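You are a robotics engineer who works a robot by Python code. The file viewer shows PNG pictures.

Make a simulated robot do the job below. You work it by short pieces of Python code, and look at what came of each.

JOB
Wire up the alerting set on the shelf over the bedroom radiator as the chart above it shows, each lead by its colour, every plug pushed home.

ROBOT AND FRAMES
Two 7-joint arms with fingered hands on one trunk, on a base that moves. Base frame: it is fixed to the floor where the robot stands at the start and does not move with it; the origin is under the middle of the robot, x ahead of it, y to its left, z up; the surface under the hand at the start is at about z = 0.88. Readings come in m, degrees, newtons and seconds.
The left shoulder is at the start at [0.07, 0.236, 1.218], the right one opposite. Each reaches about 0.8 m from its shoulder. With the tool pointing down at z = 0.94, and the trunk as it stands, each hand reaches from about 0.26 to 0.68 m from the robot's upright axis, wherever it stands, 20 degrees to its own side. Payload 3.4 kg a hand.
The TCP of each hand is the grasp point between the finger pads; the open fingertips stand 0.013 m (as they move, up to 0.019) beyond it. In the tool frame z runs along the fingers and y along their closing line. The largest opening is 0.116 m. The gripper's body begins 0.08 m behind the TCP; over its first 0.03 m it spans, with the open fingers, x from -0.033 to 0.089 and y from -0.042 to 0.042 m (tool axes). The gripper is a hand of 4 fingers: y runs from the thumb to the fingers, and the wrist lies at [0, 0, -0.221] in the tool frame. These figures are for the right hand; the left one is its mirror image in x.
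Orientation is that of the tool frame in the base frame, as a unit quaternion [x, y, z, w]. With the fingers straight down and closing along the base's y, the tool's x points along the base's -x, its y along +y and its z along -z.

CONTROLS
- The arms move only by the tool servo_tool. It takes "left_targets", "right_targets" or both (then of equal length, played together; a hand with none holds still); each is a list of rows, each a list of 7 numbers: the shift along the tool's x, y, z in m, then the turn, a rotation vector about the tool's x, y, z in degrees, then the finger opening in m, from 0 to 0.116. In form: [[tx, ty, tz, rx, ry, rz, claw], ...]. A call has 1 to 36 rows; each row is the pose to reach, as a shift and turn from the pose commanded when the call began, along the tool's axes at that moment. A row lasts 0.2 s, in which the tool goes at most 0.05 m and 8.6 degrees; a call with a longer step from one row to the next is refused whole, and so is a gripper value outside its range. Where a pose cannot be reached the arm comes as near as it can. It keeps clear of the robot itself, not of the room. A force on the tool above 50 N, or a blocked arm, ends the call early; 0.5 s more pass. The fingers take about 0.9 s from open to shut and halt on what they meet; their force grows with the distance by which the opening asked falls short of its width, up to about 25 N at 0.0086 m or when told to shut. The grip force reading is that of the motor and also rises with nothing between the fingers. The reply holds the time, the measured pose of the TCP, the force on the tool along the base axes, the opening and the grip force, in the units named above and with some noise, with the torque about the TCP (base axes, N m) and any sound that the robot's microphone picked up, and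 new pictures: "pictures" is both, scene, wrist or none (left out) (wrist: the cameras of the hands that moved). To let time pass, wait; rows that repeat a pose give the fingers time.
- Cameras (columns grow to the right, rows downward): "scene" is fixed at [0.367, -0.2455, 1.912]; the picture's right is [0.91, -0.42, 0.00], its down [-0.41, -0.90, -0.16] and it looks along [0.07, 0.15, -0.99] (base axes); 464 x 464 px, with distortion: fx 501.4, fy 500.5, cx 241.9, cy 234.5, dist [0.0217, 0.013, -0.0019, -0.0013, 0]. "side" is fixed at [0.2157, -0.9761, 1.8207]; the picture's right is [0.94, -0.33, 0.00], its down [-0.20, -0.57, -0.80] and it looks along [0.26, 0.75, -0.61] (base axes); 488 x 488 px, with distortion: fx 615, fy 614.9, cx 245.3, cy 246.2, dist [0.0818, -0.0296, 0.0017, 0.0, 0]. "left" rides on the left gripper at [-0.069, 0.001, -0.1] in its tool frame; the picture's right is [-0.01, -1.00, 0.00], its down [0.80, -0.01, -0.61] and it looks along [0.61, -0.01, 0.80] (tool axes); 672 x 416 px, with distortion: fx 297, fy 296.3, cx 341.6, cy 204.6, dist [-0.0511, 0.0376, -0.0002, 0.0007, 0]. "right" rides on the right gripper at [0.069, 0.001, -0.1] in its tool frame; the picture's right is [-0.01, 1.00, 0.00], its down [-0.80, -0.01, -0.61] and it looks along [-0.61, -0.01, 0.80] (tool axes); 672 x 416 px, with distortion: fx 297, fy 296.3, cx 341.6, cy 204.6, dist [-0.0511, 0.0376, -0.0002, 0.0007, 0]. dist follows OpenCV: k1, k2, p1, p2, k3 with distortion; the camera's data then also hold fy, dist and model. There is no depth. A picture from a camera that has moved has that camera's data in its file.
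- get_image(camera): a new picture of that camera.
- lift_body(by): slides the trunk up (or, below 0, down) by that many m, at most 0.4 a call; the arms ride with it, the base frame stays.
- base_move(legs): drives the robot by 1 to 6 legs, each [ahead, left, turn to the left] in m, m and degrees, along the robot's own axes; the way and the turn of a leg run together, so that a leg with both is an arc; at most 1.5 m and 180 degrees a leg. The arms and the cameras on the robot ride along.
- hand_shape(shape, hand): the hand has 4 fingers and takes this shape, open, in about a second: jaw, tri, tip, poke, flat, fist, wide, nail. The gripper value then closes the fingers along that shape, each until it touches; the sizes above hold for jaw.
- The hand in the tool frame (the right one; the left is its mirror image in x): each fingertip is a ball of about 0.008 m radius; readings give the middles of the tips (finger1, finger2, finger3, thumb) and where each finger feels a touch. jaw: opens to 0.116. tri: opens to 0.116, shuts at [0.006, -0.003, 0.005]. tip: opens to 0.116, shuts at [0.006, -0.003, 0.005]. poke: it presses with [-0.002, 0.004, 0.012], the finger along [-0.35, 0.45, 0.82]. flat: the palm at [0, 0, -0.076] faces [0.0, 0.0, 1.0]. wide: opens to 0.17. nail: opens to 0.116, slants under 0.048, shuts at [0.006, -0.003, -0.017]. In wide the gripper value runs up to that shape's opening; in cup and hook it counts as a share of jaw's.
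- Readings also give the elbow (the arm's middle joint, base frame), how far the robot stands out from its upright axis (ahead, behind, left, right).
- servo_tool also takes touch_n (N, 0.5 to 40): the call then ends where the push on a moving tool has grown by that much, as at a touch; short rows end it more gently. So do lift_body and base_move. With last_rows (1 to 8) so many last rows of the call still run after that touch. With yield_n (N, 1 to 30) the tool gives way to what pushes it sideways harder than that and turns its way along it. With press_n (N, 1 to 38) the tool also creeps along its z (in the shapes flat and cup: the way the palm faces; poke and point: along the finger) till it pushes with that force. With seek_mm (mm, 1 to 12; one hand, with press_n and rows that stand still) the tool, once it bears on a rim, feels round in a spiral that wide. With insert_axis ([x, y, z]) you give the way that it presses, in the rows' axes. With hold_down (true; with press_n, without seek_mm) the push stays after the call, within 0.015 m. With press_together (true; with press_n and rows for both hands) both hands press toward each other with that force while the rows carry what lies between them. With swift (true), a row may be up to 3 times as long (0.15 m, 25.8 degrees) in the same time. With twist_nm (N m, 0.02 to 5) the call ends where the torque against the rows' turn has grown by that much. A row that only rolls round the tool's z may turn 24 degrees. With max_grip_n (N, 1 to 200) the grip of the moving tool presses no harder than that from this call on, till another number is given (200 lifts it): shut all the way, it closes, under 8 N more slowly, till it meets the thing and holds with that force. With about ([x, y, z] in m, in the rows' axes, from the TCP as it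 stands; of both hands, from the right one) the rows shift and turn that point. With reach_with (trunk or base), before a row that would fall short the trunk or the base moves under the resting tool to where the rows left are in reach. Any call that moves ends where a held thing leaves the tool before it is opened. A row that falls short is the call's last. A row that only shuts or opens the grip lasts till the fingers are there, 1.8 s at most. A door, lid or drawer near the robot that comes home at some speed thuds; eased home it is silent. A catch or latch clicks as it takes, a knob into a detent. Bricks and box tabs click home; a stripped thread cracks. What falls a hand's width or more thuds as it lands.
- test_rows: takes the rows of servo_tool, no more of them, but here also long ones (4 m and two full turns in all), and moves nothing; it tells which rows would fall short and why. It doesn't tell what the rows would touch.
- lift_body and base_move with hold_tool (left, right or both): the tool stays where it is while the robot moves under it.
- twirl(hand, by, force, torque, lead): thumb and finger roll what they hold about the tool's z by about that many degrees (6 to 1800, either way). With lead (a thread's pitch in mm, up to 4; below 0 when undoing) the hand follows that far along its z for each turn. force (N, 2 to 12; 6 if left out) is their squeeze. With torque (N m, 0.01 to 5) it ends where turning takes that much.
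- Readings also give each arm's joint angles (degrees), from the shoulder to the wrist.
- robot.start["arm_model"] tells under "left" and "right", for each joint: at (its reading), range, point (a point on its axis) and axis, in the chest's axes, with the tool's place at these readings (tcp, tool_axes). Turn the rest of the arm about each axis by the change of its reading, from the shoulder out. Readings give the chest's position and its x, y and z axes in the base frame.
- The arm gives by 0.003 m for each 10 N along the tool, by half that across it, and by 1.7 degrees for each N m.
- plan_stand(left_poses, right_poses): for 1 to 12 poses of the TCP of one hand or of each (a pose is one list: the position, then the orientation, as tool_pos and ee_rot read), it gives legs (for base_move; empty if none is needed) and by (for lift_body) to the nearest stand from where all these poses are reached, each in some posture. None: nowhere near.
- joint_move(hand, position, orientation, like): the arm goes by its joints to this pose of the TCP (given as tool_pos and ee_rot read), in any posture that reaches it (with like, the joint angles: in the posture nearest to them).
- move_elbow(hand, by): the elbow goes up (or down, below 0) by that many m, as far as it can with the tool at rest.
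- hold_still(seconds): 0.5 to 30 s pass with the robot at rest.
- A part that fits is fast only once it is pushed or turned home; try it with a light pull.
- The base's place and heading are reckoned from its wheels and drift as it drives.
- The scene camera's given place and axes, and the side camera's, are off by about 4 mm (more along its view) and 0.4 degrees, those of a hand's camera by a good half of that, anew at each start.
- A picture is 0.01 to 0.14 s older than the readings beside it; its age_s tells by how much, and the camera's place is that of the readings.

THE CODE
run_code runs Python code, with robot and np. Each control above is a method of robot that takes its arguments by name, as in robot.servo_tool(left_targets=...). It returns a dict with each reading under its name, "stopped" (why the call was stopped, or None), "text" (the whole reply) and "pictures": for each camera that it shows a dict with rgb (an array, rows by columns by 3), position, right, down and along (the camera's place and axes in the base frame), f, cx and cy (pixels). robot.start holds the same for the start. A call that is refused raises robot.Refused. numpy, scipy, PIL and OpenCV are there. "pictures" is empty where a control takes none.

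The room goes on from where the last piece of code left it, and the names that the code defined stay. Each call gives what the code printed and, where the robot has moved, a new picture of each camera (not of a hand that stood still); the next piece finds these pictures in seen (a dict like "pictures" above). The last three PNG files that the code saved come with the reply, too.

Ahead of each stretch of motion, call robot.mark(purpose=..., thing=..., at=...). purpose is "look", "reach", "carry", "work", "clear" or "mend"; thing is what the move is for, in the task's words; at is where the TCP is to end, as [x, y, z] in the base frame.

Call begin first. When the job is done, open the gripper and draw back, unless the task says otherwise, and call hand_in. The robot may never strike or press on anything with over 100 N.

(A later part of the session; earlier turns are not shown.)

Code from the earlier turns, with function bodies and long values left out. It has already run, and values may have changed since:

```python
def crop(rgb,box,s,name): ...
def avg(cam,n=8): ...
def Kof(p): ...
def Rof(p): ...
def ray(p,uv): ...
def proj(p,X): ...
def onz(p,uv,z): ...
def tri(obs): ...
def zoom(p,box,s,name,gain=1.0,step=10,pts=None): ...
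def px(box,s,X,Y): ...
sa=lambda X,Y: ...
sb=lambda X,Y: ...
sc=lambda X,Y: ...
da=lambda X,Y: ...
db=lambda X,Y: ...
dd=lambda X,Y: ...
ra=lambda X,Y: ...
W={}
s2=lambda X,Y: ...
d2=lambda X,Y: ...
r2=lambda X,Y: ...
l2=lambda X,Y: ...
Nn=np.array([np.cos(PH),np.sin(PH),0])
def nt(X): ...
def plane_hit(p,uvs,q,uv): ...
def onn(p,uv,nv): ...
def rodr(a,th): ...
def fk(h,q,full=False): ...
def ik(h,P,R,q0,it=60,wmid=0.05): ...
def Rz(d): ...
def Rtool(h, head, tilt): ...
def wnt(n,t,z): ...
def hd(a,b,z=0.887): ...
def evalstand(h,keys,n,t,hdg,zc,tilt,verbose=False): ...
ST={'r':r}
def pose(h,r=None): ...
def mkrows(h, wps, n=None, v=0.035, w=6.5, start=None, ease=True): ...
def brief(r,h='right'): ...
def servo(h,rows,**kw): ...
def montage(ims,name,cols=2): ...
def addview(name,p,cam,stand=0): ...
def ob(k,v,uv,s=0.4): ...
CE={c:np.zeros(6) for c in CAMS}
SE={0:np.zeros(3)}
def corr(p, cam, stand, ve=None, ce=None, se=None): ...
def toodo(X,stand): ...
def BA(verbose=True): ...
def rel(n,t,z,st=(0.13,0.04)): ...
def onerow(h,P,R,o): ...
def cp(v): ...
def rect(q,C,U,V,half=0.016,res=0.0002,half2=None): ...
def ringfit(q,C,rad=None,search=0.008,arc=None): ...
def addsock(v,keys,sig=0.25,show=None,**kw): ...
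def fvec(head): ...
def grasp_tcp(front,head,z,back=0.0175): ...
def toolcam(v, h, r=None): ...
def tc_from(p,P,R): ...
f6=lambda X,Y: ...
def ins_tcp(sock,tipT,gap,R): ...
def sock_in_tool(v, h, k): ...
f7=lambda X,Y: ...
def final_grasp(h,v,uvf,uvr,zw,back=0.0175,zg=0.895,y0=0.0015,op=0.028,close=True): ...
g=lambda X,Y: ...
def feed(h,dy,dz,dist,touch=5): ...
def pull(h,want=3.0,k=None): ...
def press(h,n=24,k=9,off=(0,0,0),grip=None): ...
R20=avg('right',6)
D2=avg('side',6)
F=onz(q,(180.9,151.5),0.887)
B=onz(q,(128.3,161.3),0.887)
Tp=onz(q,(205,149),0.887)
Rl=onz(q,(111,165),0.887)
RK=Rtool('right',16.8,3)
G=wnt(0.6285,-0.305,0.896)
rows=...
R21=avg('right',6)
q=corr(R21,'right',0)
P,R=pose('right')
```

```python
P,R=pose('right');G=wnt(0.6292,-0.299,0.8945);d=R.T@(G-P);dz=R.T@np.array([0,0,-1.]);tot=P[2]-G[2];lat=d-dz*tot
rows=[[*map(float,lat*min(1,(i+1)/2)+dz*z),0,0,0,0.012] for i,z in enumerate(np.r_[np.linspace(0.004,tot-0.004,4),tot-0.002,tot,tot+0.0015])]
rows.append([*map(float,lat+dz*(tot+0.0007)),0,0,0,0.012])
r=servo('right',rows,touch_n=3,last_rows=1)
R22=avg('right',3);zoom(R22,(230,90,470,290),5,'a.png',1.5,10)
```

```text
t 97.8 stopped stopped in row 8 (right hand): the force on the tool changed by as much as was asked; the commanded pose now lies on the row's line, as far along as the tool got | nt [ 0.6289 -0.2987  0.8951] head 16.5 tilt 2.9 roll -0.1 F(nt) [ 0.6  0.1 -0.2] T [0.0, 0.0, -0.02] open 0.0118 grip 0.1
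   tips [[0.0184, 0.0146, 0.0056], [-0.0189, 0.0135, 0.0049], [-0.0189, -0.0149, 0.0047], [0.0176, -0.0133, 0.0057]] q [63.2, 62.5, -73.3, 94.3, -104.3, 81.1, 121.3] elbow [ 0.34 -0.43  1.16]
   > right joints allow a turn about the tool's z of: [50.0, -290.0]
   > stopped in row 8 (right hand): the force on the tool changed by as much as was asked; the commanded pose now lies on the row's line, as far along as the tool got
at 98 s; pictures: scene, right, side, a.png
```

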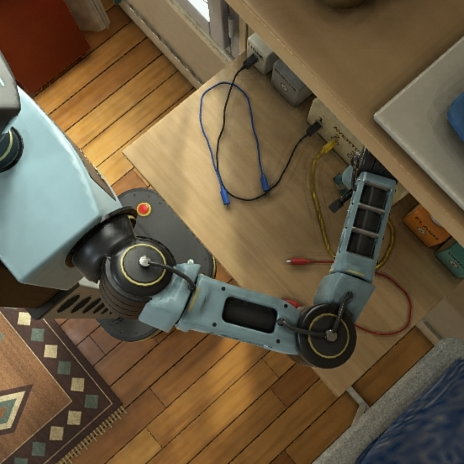

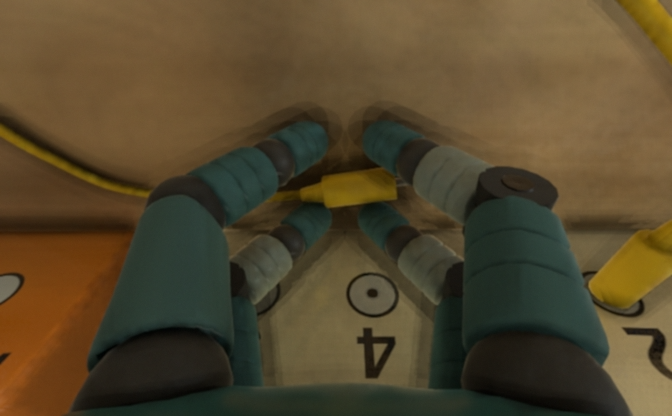

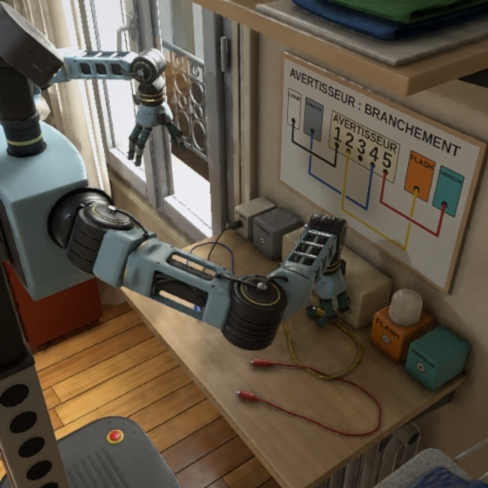

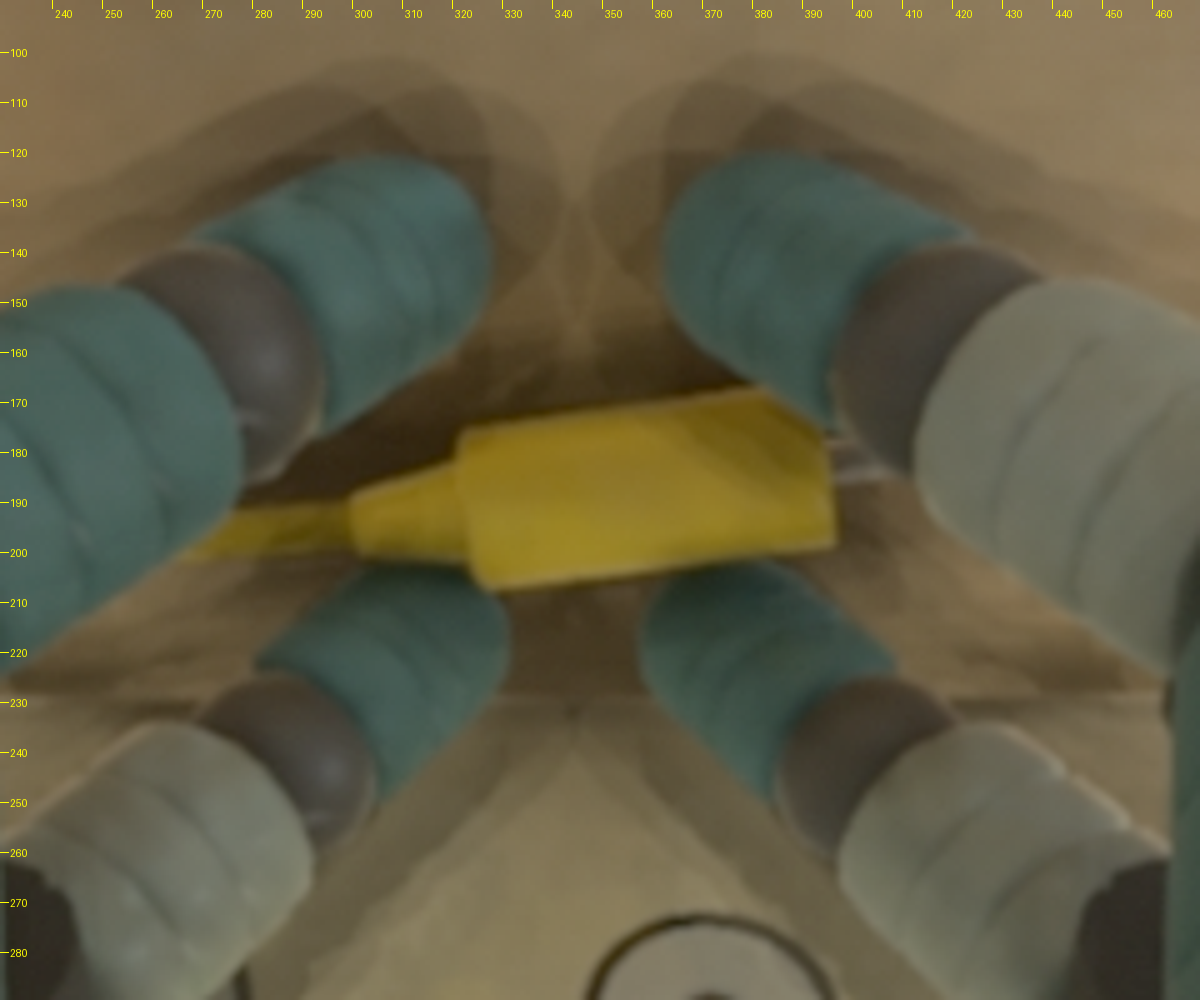

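```python
P,R=pose('right');G=P-0.052*Nn+[0,0,0.0008]
robot.mark(purpose="work",thing="yellow lead's other plug, drawn clear of the hub",at=[float(a) for a in G])
rows=[[*map(float,R.T@(-0.052*Nn*u+np.array([0,0,0.0008]))),0,0,0,0.012] for u in [0.06,0.18,0.34,0.5,0.66,0.82,0.94,1]]
r=servo('right',rows)
R23=avg('right',4);zoom(R23,(230,90,470,290),5,'a.png',1.5,10)
```

```text
t 99.9 stopped None | nt [ 0.5759 -0.2984  0.8958] head 16.5 tilt 3.0 roll 0.0 F(nt) [ 0.7 -0.3  0.2] T [0.06, 0.03, -0.02] open 0.012 grip 0.1
   tips [[0.0184, 0.0146, 0.0056], [-0.0189, 0.0135, 0.0049], [-0.0189, -0.0149, 0.0047], [0.0176, -0.0133, 0.0057]] q [59.8, 72.0, -73.1, 108.2, -104.4, 78.9, 126.4] elbow [ 0.3  -0.45  1.17]
   > right joints allow a turn about the tool's z of: [40.0, -300.0]
at 100 s; pictures: scene, right, side, a.png
```

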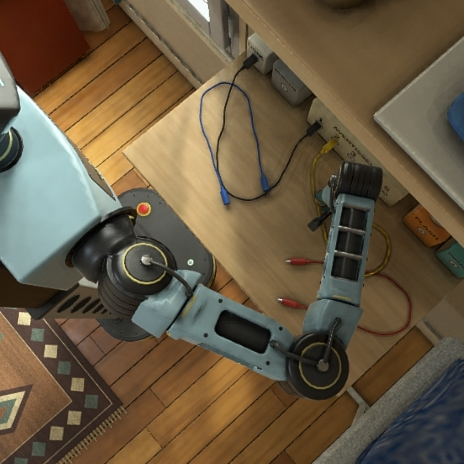

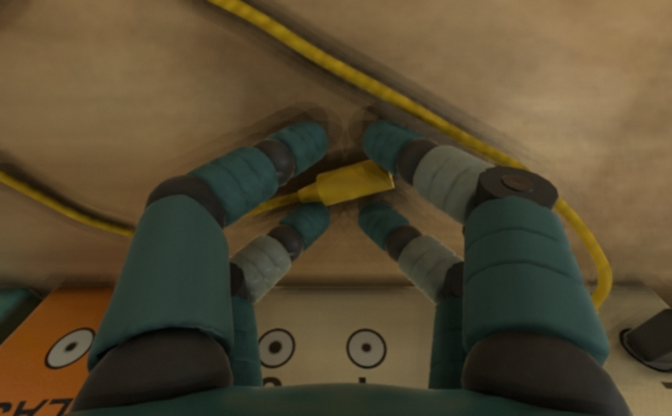

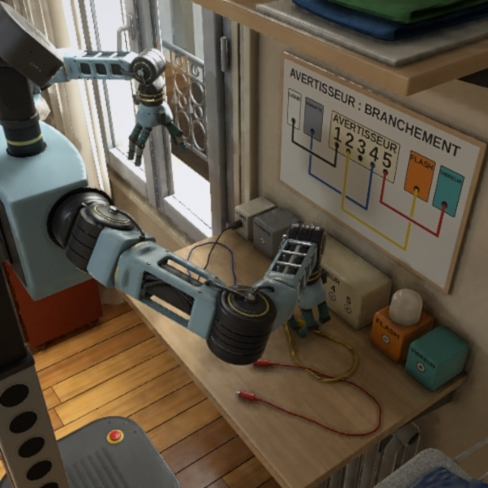

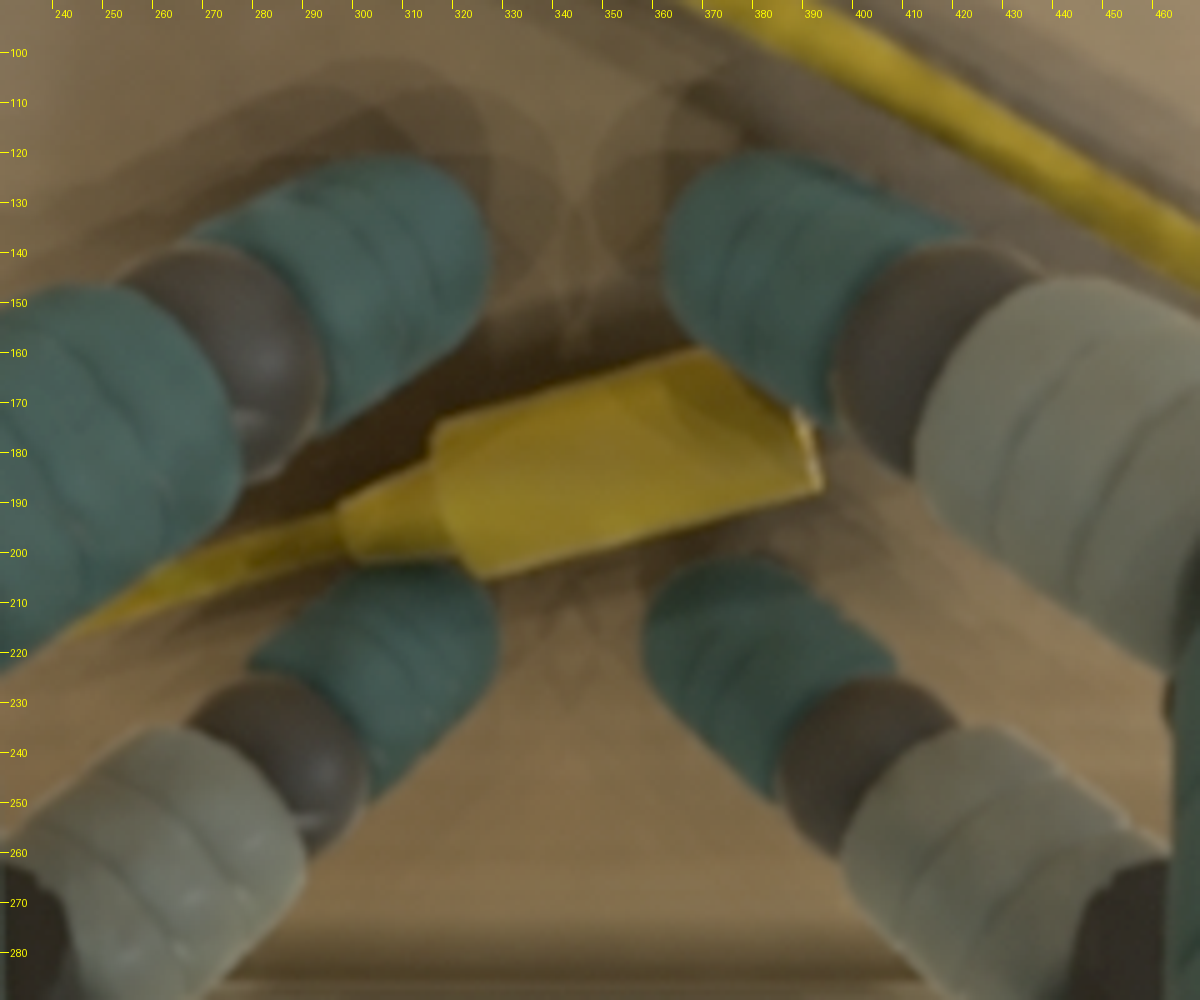

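```python
q=corr(R23,'right',0);h5=lambda X,Y:px((230,90),5,X,Y)
F=onz(q,h5(793,410),0.887);B=onz(q,h5(460,503),0.887);hy=np.degrees(np.arctan2(*(F-B)[[1,0]]));print(nt(F),nt(B),hy,np.linalg.norm(F-B))
for uv in [(330,62),(400,100),(450,130),(500,158)]: print('cable',nt(onz(q,uv,0.886)))
G=F-fvec(hy)*0.0365;G[2]=0.894;P,R=pose('right')
robot.mark(purpose="reach",thing="yellow lead's other plug",at=[float(a) for a in G])
rows=mkrows('right',[(P+0.002*Nn+[0,0,0.022],Rtool('right',18,2),0.012),((P+G)/2+[0,0,0.034],Rtool('right',70,0),0.022),(G+[0,0,0.023],Rtool('right',hy,0),0.025)],v=0.025,w=7)
r=servo('right',rows)
R24=avg('right',6);addview('R24',R24,'right',1)
zoom(R24,(260,90,460,290),5,'a.png',1.5,10)
```

```text
[ 0.5741 -0.281   0.887 ] [ 0.5837 -0.3094  0.887 ] 125.47810858622947 0.029983325687504375
cable [ 0.5309 -0.3038  0.886 ]
cable [ 0.544  -0.2793  0.886 ]
cable [ 0.5557 -0.2588  0.886 ]
cable [ 0.5683 -0.2353  0.886 ]
t 104.5 stopped None | nt [ 0.5851 -0.3179  0.9169] head 125.6 tilt -0.2 roll 0.0 F(nt) [ 0.4 -1.   0.8] T [0.0, 0.02, -0.01] open 0.0228 grip 0.0
   tips [[0.0191, 0.0198, 0.0044], [-0.0186, 0.0196, 0.0048], [-0.019, -0.0207, 0.005], [0.0181, -0.0205, 0.0058]] q [65.2, 70.9, -74.6, 102.8, -99.8, 83.8, 12.7] elbow [ 0.31 -0.45  1.18]
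   > right joints allow a turn about the tool's z of: [160.0, -180.0]
at 105 s; pictures: scene, right, side, a.png
```

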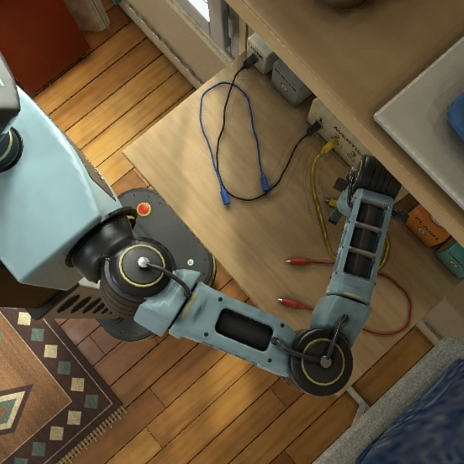

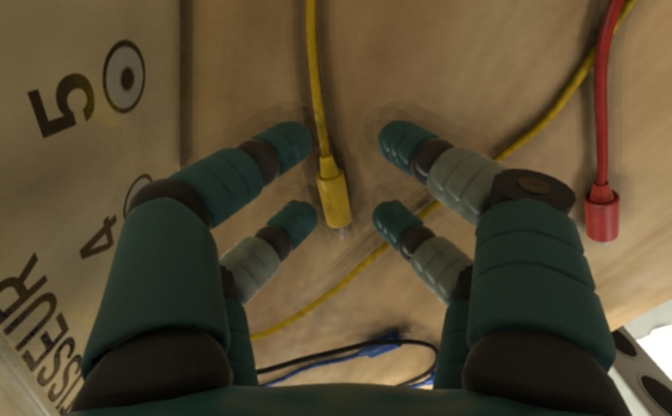

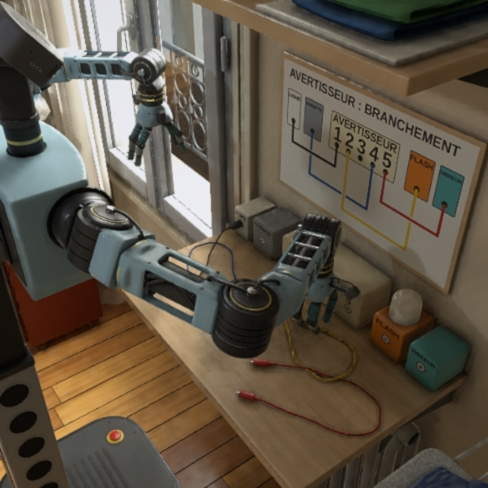

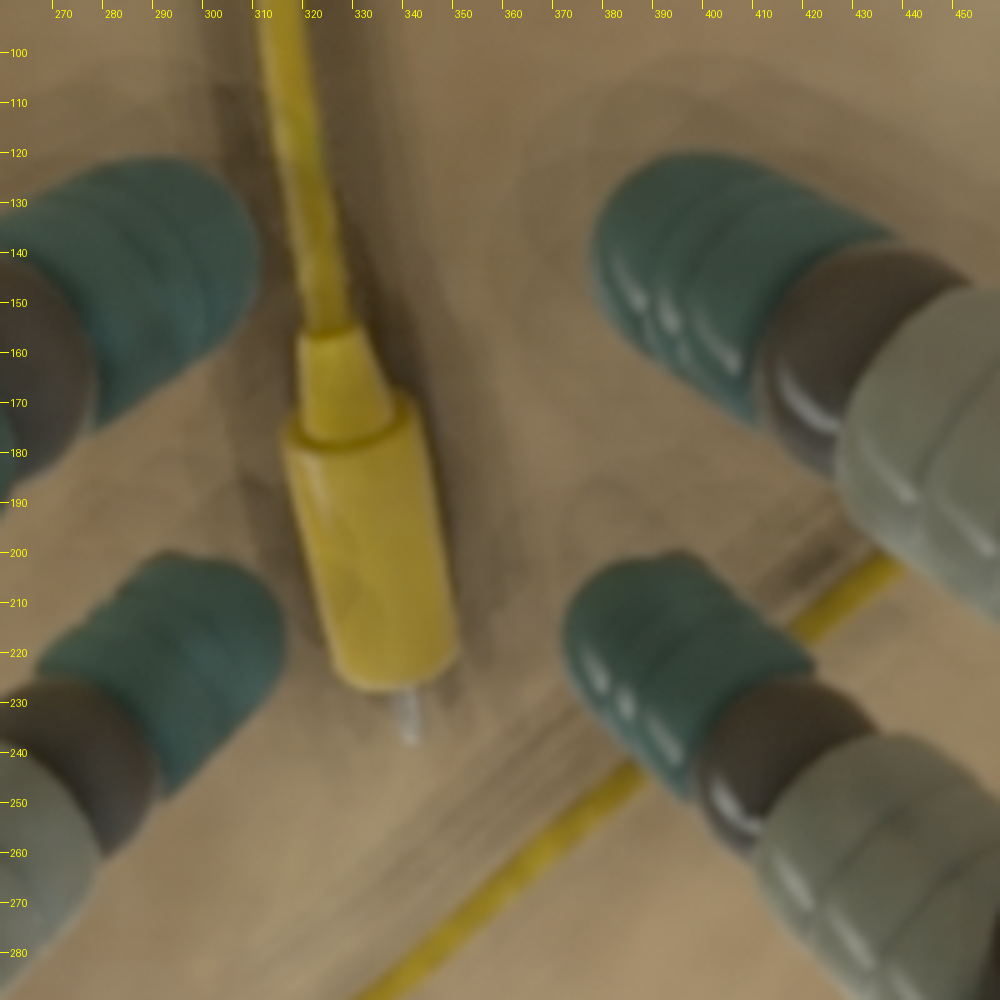

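```python
def pinch_round(h,op=0.025,grip=14):
    return servo(h,[[0,0,0,0,0,0,op]]*3+[[0,0,0,0,0,0,0.0]]*4,press_n=7,max_grip_n=grip)
rows=final_grasp('right','R24',(338.5,220.7),(329.3,173.7),0.887,zg=0.895,op=0.025,close=False,back=0.018)[:-1]
r=servo('right',rows)
r=pinch_round('right')
R25=avg('right',4);addview('R25',R25,'right',1)
zoom(R25,(290,160,400,310),6,'a.png',1.5)
```

```text
front [-0.0419 -0.0021  0.0299] rear [-0.011  -0.0064  0.0299] len 0.031108310936151178 yaw -7.932782377867382 shift [-0.0054 -0.0087] 0.02190000000000003
t 105.9 stopped None | nt [ 0.5929 -0.308   0.8956] head 133.6 tilt 0.3 roll -0.1 F(nt) [ 0.4 -0.   0.9] T [0.0, -0.01, 0.0] open 0.0228 grip 0.0
   tips [[0.0191, 0.0198, 0.0044], [-0.0186, 0.0196, 0.0048], [-0.019, -0.0207, 0.005], [0.0181, -0.0205, 0.0058]] q [63.6, 67.9, -75.6, 100.1, -101.3, 81.4, 5.0] elbow [ 0.32 -0.44  1.17]
   > right joints allow a turn about the tool's z of: [160.0, -170.0]
t 107.9 stopped None | nt [ 0.5931 -0.3075  0.8957] head 133.6 tilt -0.1 roll -0.3 F(nt) [ 1.1 -0.3  9.9] T [-0.14, -0.14, 0.0] open 0.0 grip 2.3
   tips [[0.0186, 0.0095, 0.0059], [-0.0186, 0.0151, 0.0056], [-0.0192, -0.0144, 0.0043], [0.0188, -0.0072, 0.0061]] q [63.5, 67.9, -75.6, 100.1, -101.5, 81.3, 5.0] elbow [ 0.32 -0.44  1.17]
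   > left_mean force: [0.32, 0.08, 0.08]
   > right_mean force: [0.24, -0.33, 6.82]
   > right_touch: [[0.018, 0.0113, 0.0152], [-0.0176, 0.007, 0.0073], [-0.0193, -0.0062, 0.0061], [0.0209, -0.0076, 0.0153]]
   > right joints allow a turn about the tool's z of: [170.0, -170.0]
at 108 s; pictures: scene, right, side, a.png
```

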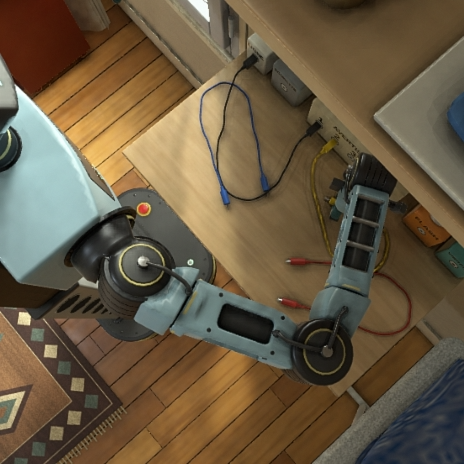

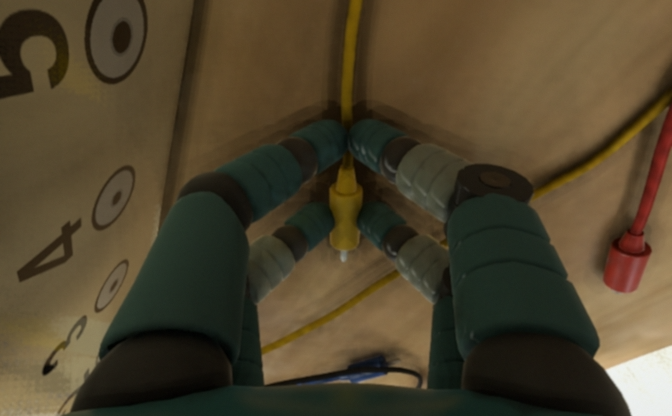

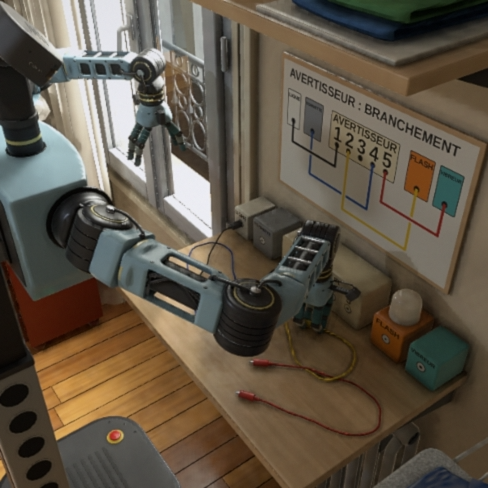

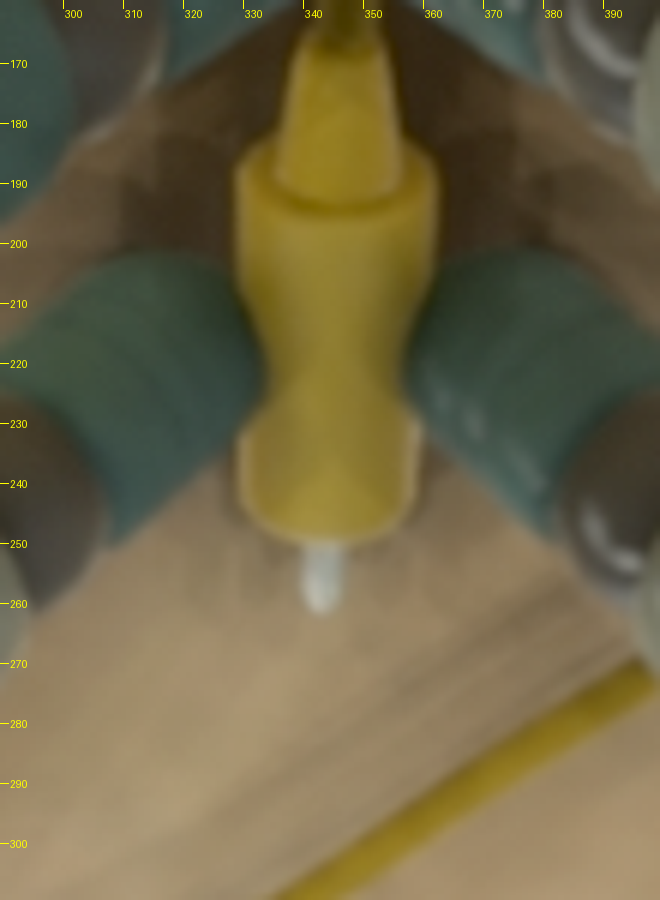

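```python
qD=cp('D0');qR=cp('R0')
def ony(p,uv,y):
    d=ray(p,uv);return p['position']+d*(y-p['position'][1])/d[1]
for XY in [(688,378),(622,383),(685,278),(600,288)]:
    print('block',ony(qD,px((90,120),6,*XY),-0.215)-np.array([0.3609,-0.1998,1.2443]))
c=tri([(qD,db(797,188)),(qR,ra(452,925))]);print('dome sphere centre',nt(c[0]),c[1])
print('dome radius',np.linalg.norm(np.cross(ray(qD,db(918,188)),c[0]-qD['position'])),np.linalg.norm(np.cross(ray(qD,db(800,65)),c[0]-qD['position'])),np.linalg.norm(np.cross(ray(qR,ra(452,986)),c[0]-qR['position'])))
qt=toolcam('R25','right');print(onz(qt,(343.0,261.3),0.0075),onz(qt,(343.8,249.8),0.0015),onz(qt,(346,195.5),0.0015))
```

```text
block [ 0.0495 -0.0152  0.0994]
block [ 0.0329 -0.0152  0.1013]
block [ 0.0501 -0.0152  0.1273]
block [ 0.029  -0.0152  0.1286]
dome sphere centre [ 0.7059 -0.4462  0.9904] [array([ 0.2, -0.6]), array([-0.3, -0.6])]
dome radius 0.02969346602121475 0.030927990403339177 0.030081446859242585
[-0.0505  0.0004  0.0075] [-0.0358  0.0008  0.0015] [-0.0041  0.0017  0.0015]
at 108 s; pictures: none, as the robot has not moved
```

```python
RI=Rtool('right',18.2,0);T=ins_tcp('FLASH',[-0.0505,0.0002,0.0088],0.010,RI);P,R=pose('right')
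robot.mark(purpose="carry",thing="yellow lead's plug to the FLASH socket",at=[float(a) for a in T])
rows=[[0,0,-0.002,0,0,0,0.0]]+mkrows('right',[(P-0.002*Nn+[0,0,0.02],Rtool('right',131,0),0.0),(wnt(0.575,-0.365,0.936),Rtool('right',92,0),0.0),(wnt(0.568,-0.43,0.934),Rtool('right',42,0),0.0),(T,RI,0.0)],v=0.02,w=6.5)
print(len(rows),robot.test_rows(right_targets=rows)['text'])
r=servo('right',rows)
R26=avg('right',6);addview('R26',R26,'right',1)
montage([zoom(R25,(290,160,400,310),6,None,1.5),zoom(R26,(290,160,400,310),6,None,1.5)],'a.png')
```

```text
24 every row is in reach
right fingertips at the last pose, as now bent (base frame): [[0.683, -0.252, 0.92], [0.718, -0.237, 0.92], [0.725, -0.259, 0.921], [0.688, -0.266, 0.92]]
t 113.8 stopped None | nt [ 0.6014 -0.4473  0.9261] head 18.4 tilt -0.2 roll 0.1 F(nt) [0.1 0.4 0.5] T [0.0, 0.03, -0.02] open 0.0 grip 13.8
   tips [[0.0186, 0.0095, 0.0059], [-0.0188, 0.012, 0.0055], [-0.0189, -0.0106, 0.0039], [0.0178, -0.0053, 0.0063]] q [62.1, 74.4, -67.7, 82.5, -96.4, 84.4, 95.5] elbow [ 0.3  -0.46  1.18]
   > right_touch: [-, [-0.0178, 0.0071, 0.0055], [-0.019, -0.0059, 0.0056], -]
   > right joints allow a turn about the tool's z of: [70.0, -260.0]
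at 114 s; pictures: scene, right, side, a.png
```

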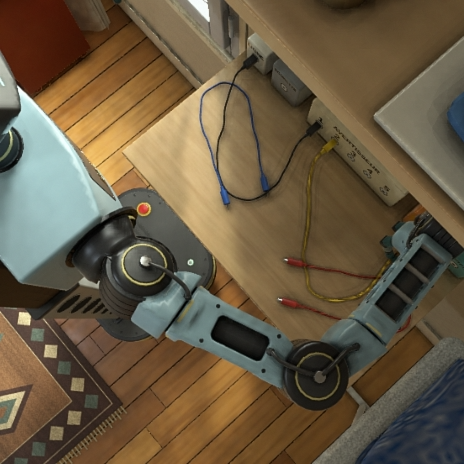

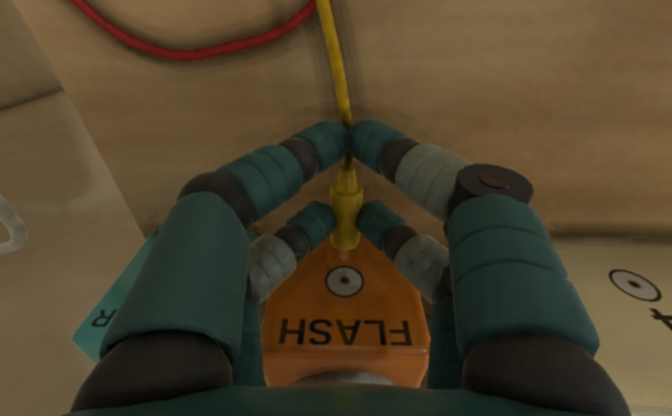

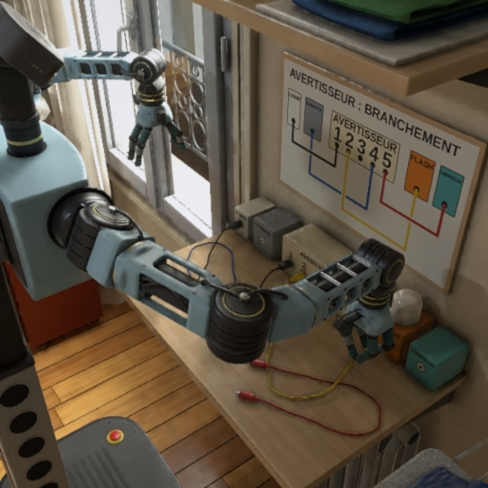

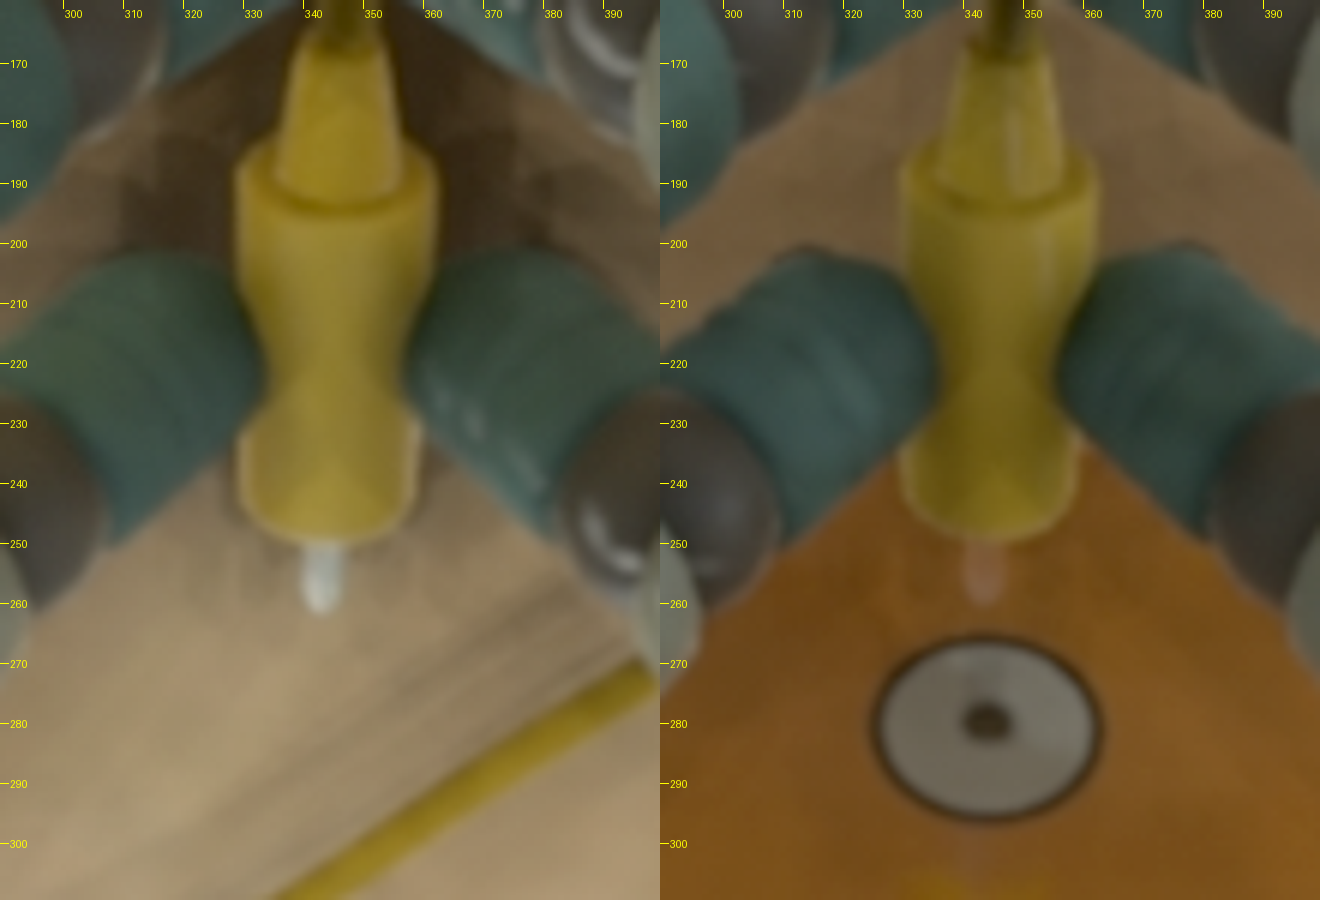

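```python
def offs(h,v,sock,uv_pin,ztip=0.008):
    # offset of the socket from the pin's line along the wall normal, in tool y and z
    addsock(v,[sock],search=0.005,arc=np.linspace(-30,210,36))
    S=sock_in_tool(v,h,sock);Tp=onz(toolcam(v,h),uv_pin,ztip);P,R=pose(h);a=R.T@Nn
    d=S-Tp;gap=d@a;l=d-gap*a;print('socket',S,'pin',Tp,'gap',round(gap,4),'off',l);return gap,l
rr_=ST['r']
S=sock_in_tool('R17','right','2');print('reference socket 2:',S,onz(toolcam('R17','right'),(345.6,262.5),0.008))
gap,l=offs('right','R26','FLASH',(343.3,258.0))
```

```text
reference socket 2: [-0.0629  0.0001  0.0089] [-0.052   0.0018  0.008 ]
R26 FLASH [344.01 280.35] [-1.18  1.19  9.8 ] -0.268
socket [-0.0601  0.001   0.0027] pin [-0.0486  0.0006  0.008 ] gap 0.0115 off [-0.      0.0007 -0.0052]
at 114 s; pictures: none, as the robot has not moved
```

```python
def feed(h,dy,dz,gap,depth=0.013,touch=4):
    P,R=pose(h);a=R.T@Nn;off=np.array([0,dy,dz])
    xs=[(min(0.003,gap*0.3),0.6),(min(0.006,gap*0.55),1)]+[(x,1) for x in np.arange(min(0.006,gap*0.55)+0.003,gap+depth+0.002,0.003)]
    rows=[[*map(float,a*x+off*u),0,0,0,0.0] for x,u in xs]
    n0=nt(P)[0];r=servo(h,rows,touch_n=touch);dep=nt(r[h+'_tool_pos'])[0]-n0-gap;print('depth',round(dep,4));return dep
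robot.mark(purpose="work",thing="yellow lead's plug into the FLASH socket",at=[float(a) for a in ins_tcp('FLASH',[-0.035,0.0003,0.0088],0,RI)])
dep=feed('right',0.0006,-0.0051,0.0107)
R27=avg('right',3)
if dep>0.005: r=press('right',20,9,(0,0,0.0003),grip=22)
R28=avg('right',3)
montage([zoom(R27,(290,160,400,310),6,None,1.5),zoom(R28,(290,160,400,310),6,None,1.5)],'a.png')
```

```text
t 115.8 stopped stopped in row 7 (right hand): the force on the tool changed by as much as was asked; the commanded pose now lies on the row's line, as far along as the tool got | nt [ 0.6154 -0.4465  0.9301] head 18.5 tilt -0.3 roll 0.1 F(nt) [-2.9  0.5 -0.8] T [-0.01, 0.0, -0.01] open 0.0 grip 13.9
   tips [[0.0186, 0.0095, 0.0059], [-0.0188, 0.012, 0.0055], [-0.0189, -0.0106, 0.0039], [0.0178, -0.0053, 0.0063]] q [64.9, 71.2, -69.3, 78.3, -97.0, 85.4, 94.5] elbow [ 0.31 -0.45  1.18]
   > right_touch: [-, [-0.0183, 0.0062, 0.0067], [-0.0185, -0.0055, 0.0059], -]
   > right joints allow a turn about the tool's z of: [70.0, -260.0]
   > stopped in row 7 (right hand): the force on the tool changed by as much as was asked; the commanded pose now lies on the row's line, as far along as the tool got
depth 0.0033
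at 116 s; pictures: scene, right, side, a.png
```

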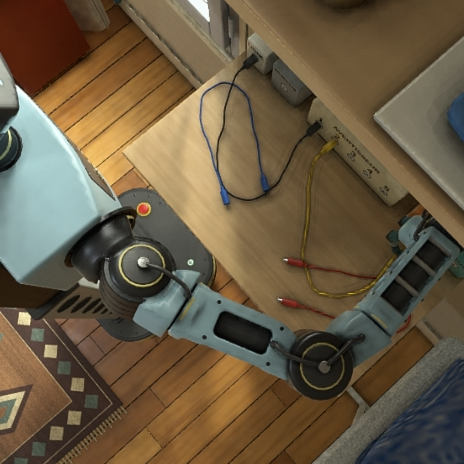

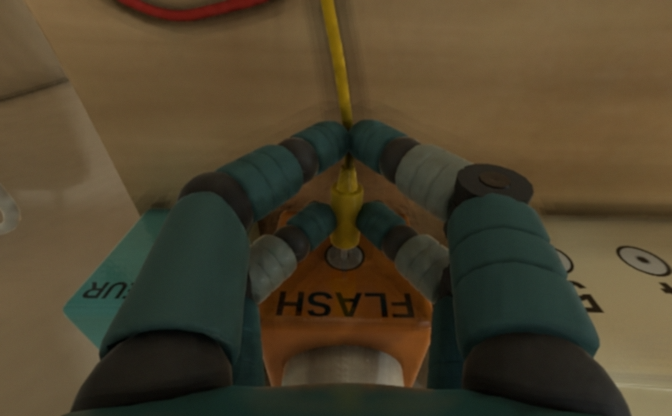

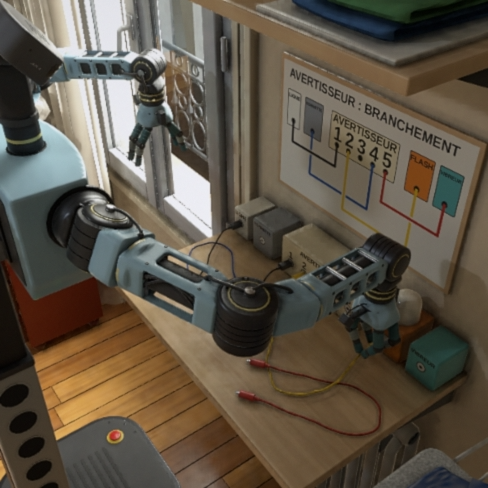

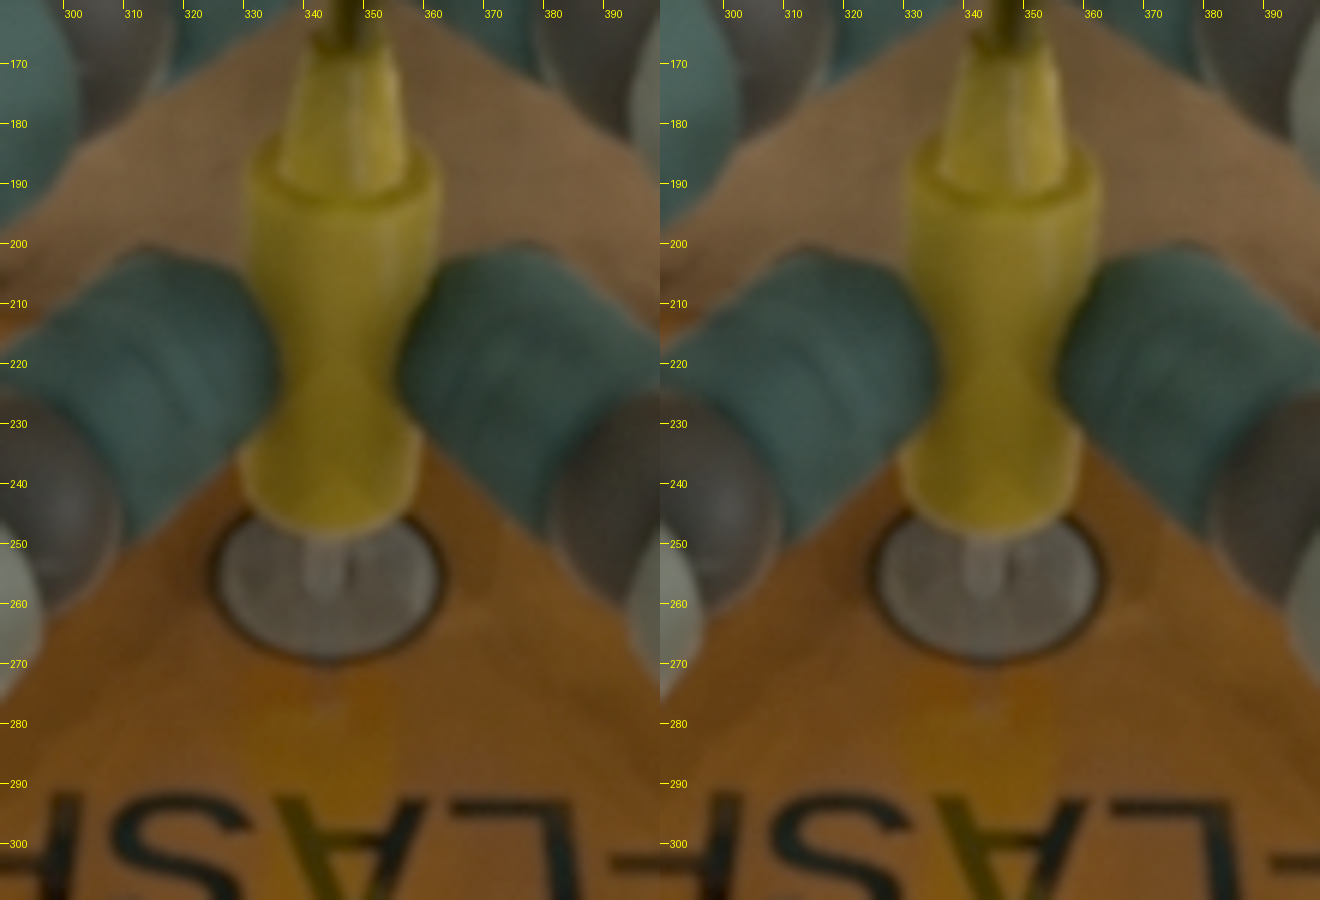

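```python
P,R=pose('right');a=R.T@Nn;off=np.array([0,0.0005,0.0012])
rows=[[*map(float,a*x+off*u),0,0,0,0.0] for x,u in [(-0.002,0.6),(-0.002,1),(0.0005,1),(0.003,1),(0.006,1),(0.009,1),(0.012,1)]]
n0=nt(P)[0];r=servo('right',rows,touch_n=6);adv=nt(r['right_tool_pos'])[0]-n0;print('advanced',adv)
R27=avg('right',3)
if adv>0.004: r=press('right',20,9,(0,0,0.0003),grip=22)
R28=avg('right',3)
montage([zoom(R27,(290,160,400,310),6,None,1.5),zoom(R28,(290,160,400,310),6,None,1.5)],'a.png')
```

```text
t 117.9 stopped stopped in row 7 (right hand): the force on the tool changed by as much as was asked; the commanded pose now lies on the row's line, as far along as the tool got | nt [ 0.6248 -0.4441  0.9287] head 18.4 tilt -0.2 roll 0.1 F(nt) [-3.9 -0.4 -1.1] T [-0.01, 0.08, -0.01] open 0.0 grip 14.2
   tips [[0.0186, 0.0095, 0.0059], [-0.0188, 0.012, 0.0055], [-0.0189, -0.0106, 0.0039], [0.0178, -0.0053, 0.0063]] q [65.4, 69.1, -69.2, 75.6, -97.6, 85.7, 93.8] elbow [ 0.32 -0.44  1.18]
   > right_touch: [-, [-0.0182, 0.0063, 0.0062], [-0.0194, -0.0057, 0.0062], -]
   > right joints allow a turn about the tool's z of: [80.0, -260.0]
   > stopped in row 7 (right hand): the force on the tool changed by as much as was asked; the commanded pose now lies on the row's line, as far along as the tool got
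advanced 0.009390910814238596
t 119.9 stopped None | nt [ 0.6293 -0.4468  0.9288] head 18.3 tilt -0.5 roll 0.1 F(nt) [-16.9   1.    0.7] T [-0.01, 0.07, 0.1] open 0.0 grip 22.2
   tips [[0.0196, 0.0071, 0.0054], [-0.0188, 0.012, 0.0055], [-0.018, -0.0096, 0.0034], [0.0194, -0.004, 0.0044]] q [66.1, 66.6, -69.2, 72.0, -98.3, 86.5, 92.6] elbow [ 0.33 -0.44  1.18]
   > left_mean force: [0.06, -0.24, 0.02]
   > right_mean force: [-10.36, -3.3, 0.47]
   > right_touch: [-, [-0.0175, 0.0071, 0.0057], [-0.0192, -0.0059, 0.0057], -]
   > right joints allow a turn about the tool's z of: [80.0, -260.0]
   > heard: snap
at 120 s; pictures: scene, right, side, a.png
```

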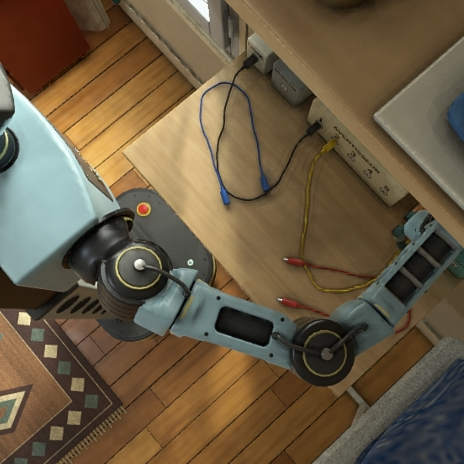

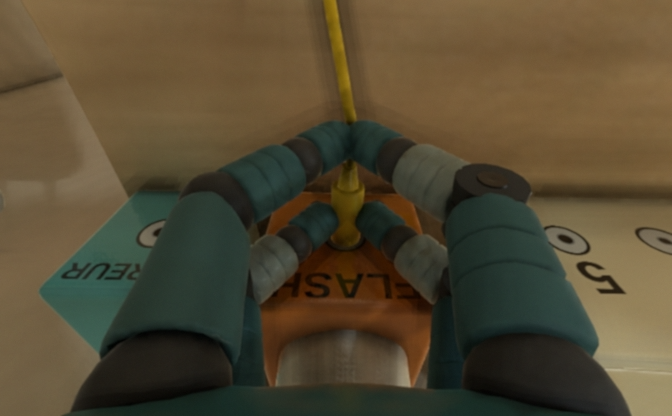

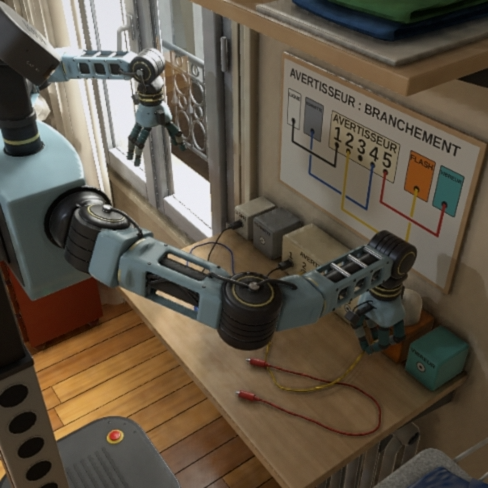

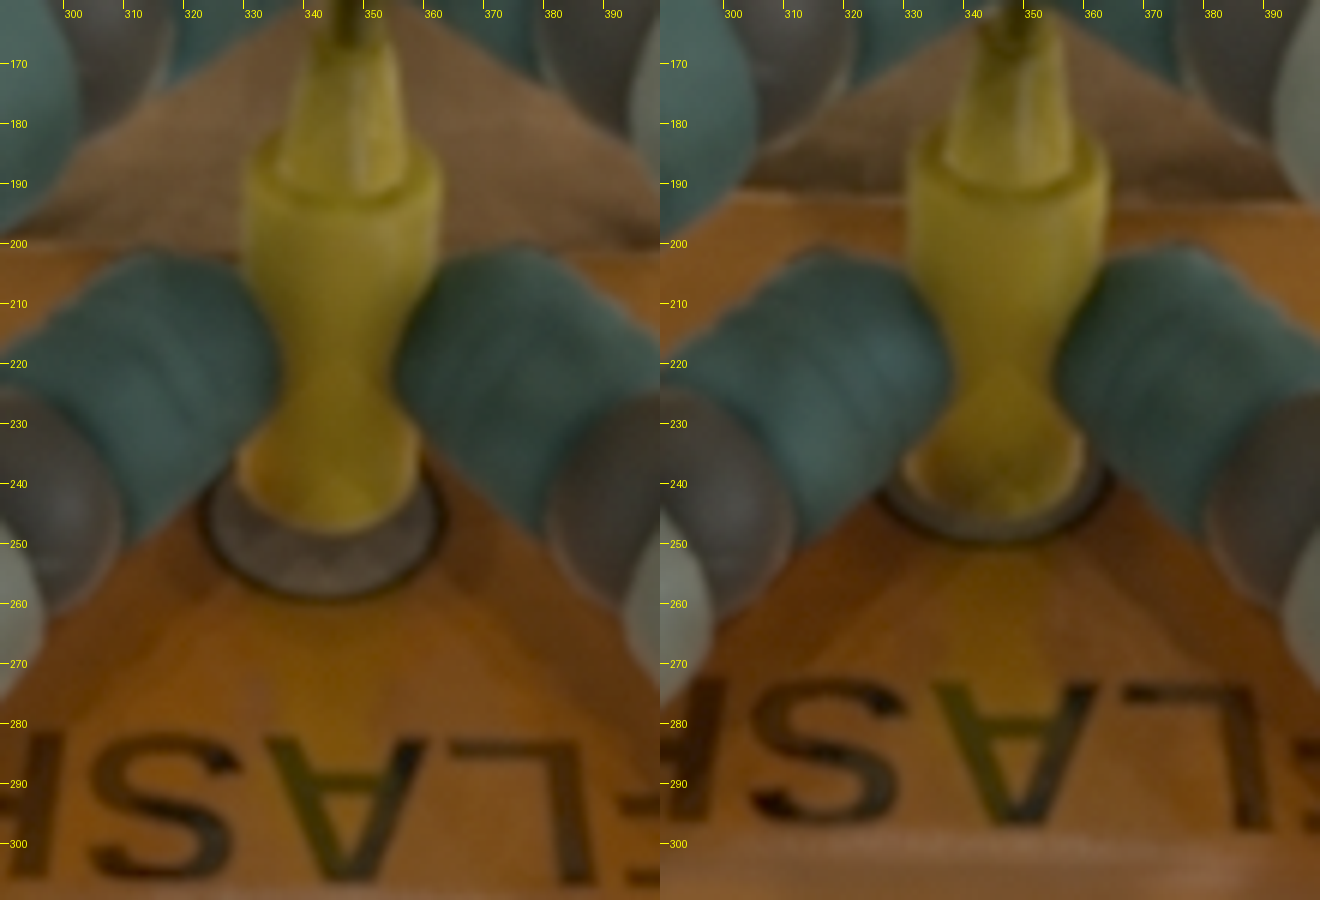

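```python
r=pull('right',2.5)
R29=avg('right',3);S3=avg('scene',8);D3=avg('side',8)
zoom(R29,(290,160,400,310),5,'a.png',1.5)
zoom(S3,(265,235,415,335),8,'b.png',1.4)
zoom(D3,(225,335,395,445),7,'c.png',1.4)
```

```text
back 0.009033951496447697
t 121.0 stopped None | nt [ 0.6282 -0.4471  0.9287] head 18.3 tilt 0.0 roll 0.1 F(nt) [ 1.6 -1.5 -0.2] T [0.02, -0.05, -0.02] open 0.0 grip 21.9
   tips [[0.0196, 0.0071, 0.0054], [-0.0188, 0.012, 0.0055], [-0.018, -0.0096, 0.0034], [0.0194, -0.004, 0.0044]] q [65.5, 68.5, -68.9, 74.7, -97.9, 85.8, 93.5] elbow [ 0.32 -0.45  1.18]
   > left_mean force: [-0.2, 0.14, 0.14]
   > right_mean force: [0.86, -1.3, -0.33]
   > right_touch: [-, [-0.0184, 0.0064, 0.0061], [-0.0185, -0.0059, 0.0066], -]
   > right joints allow a turn about the tool's z of: [80.0, -260.0]
at 121 s; pictures: scene, side, a.png, b.png, c.png
```

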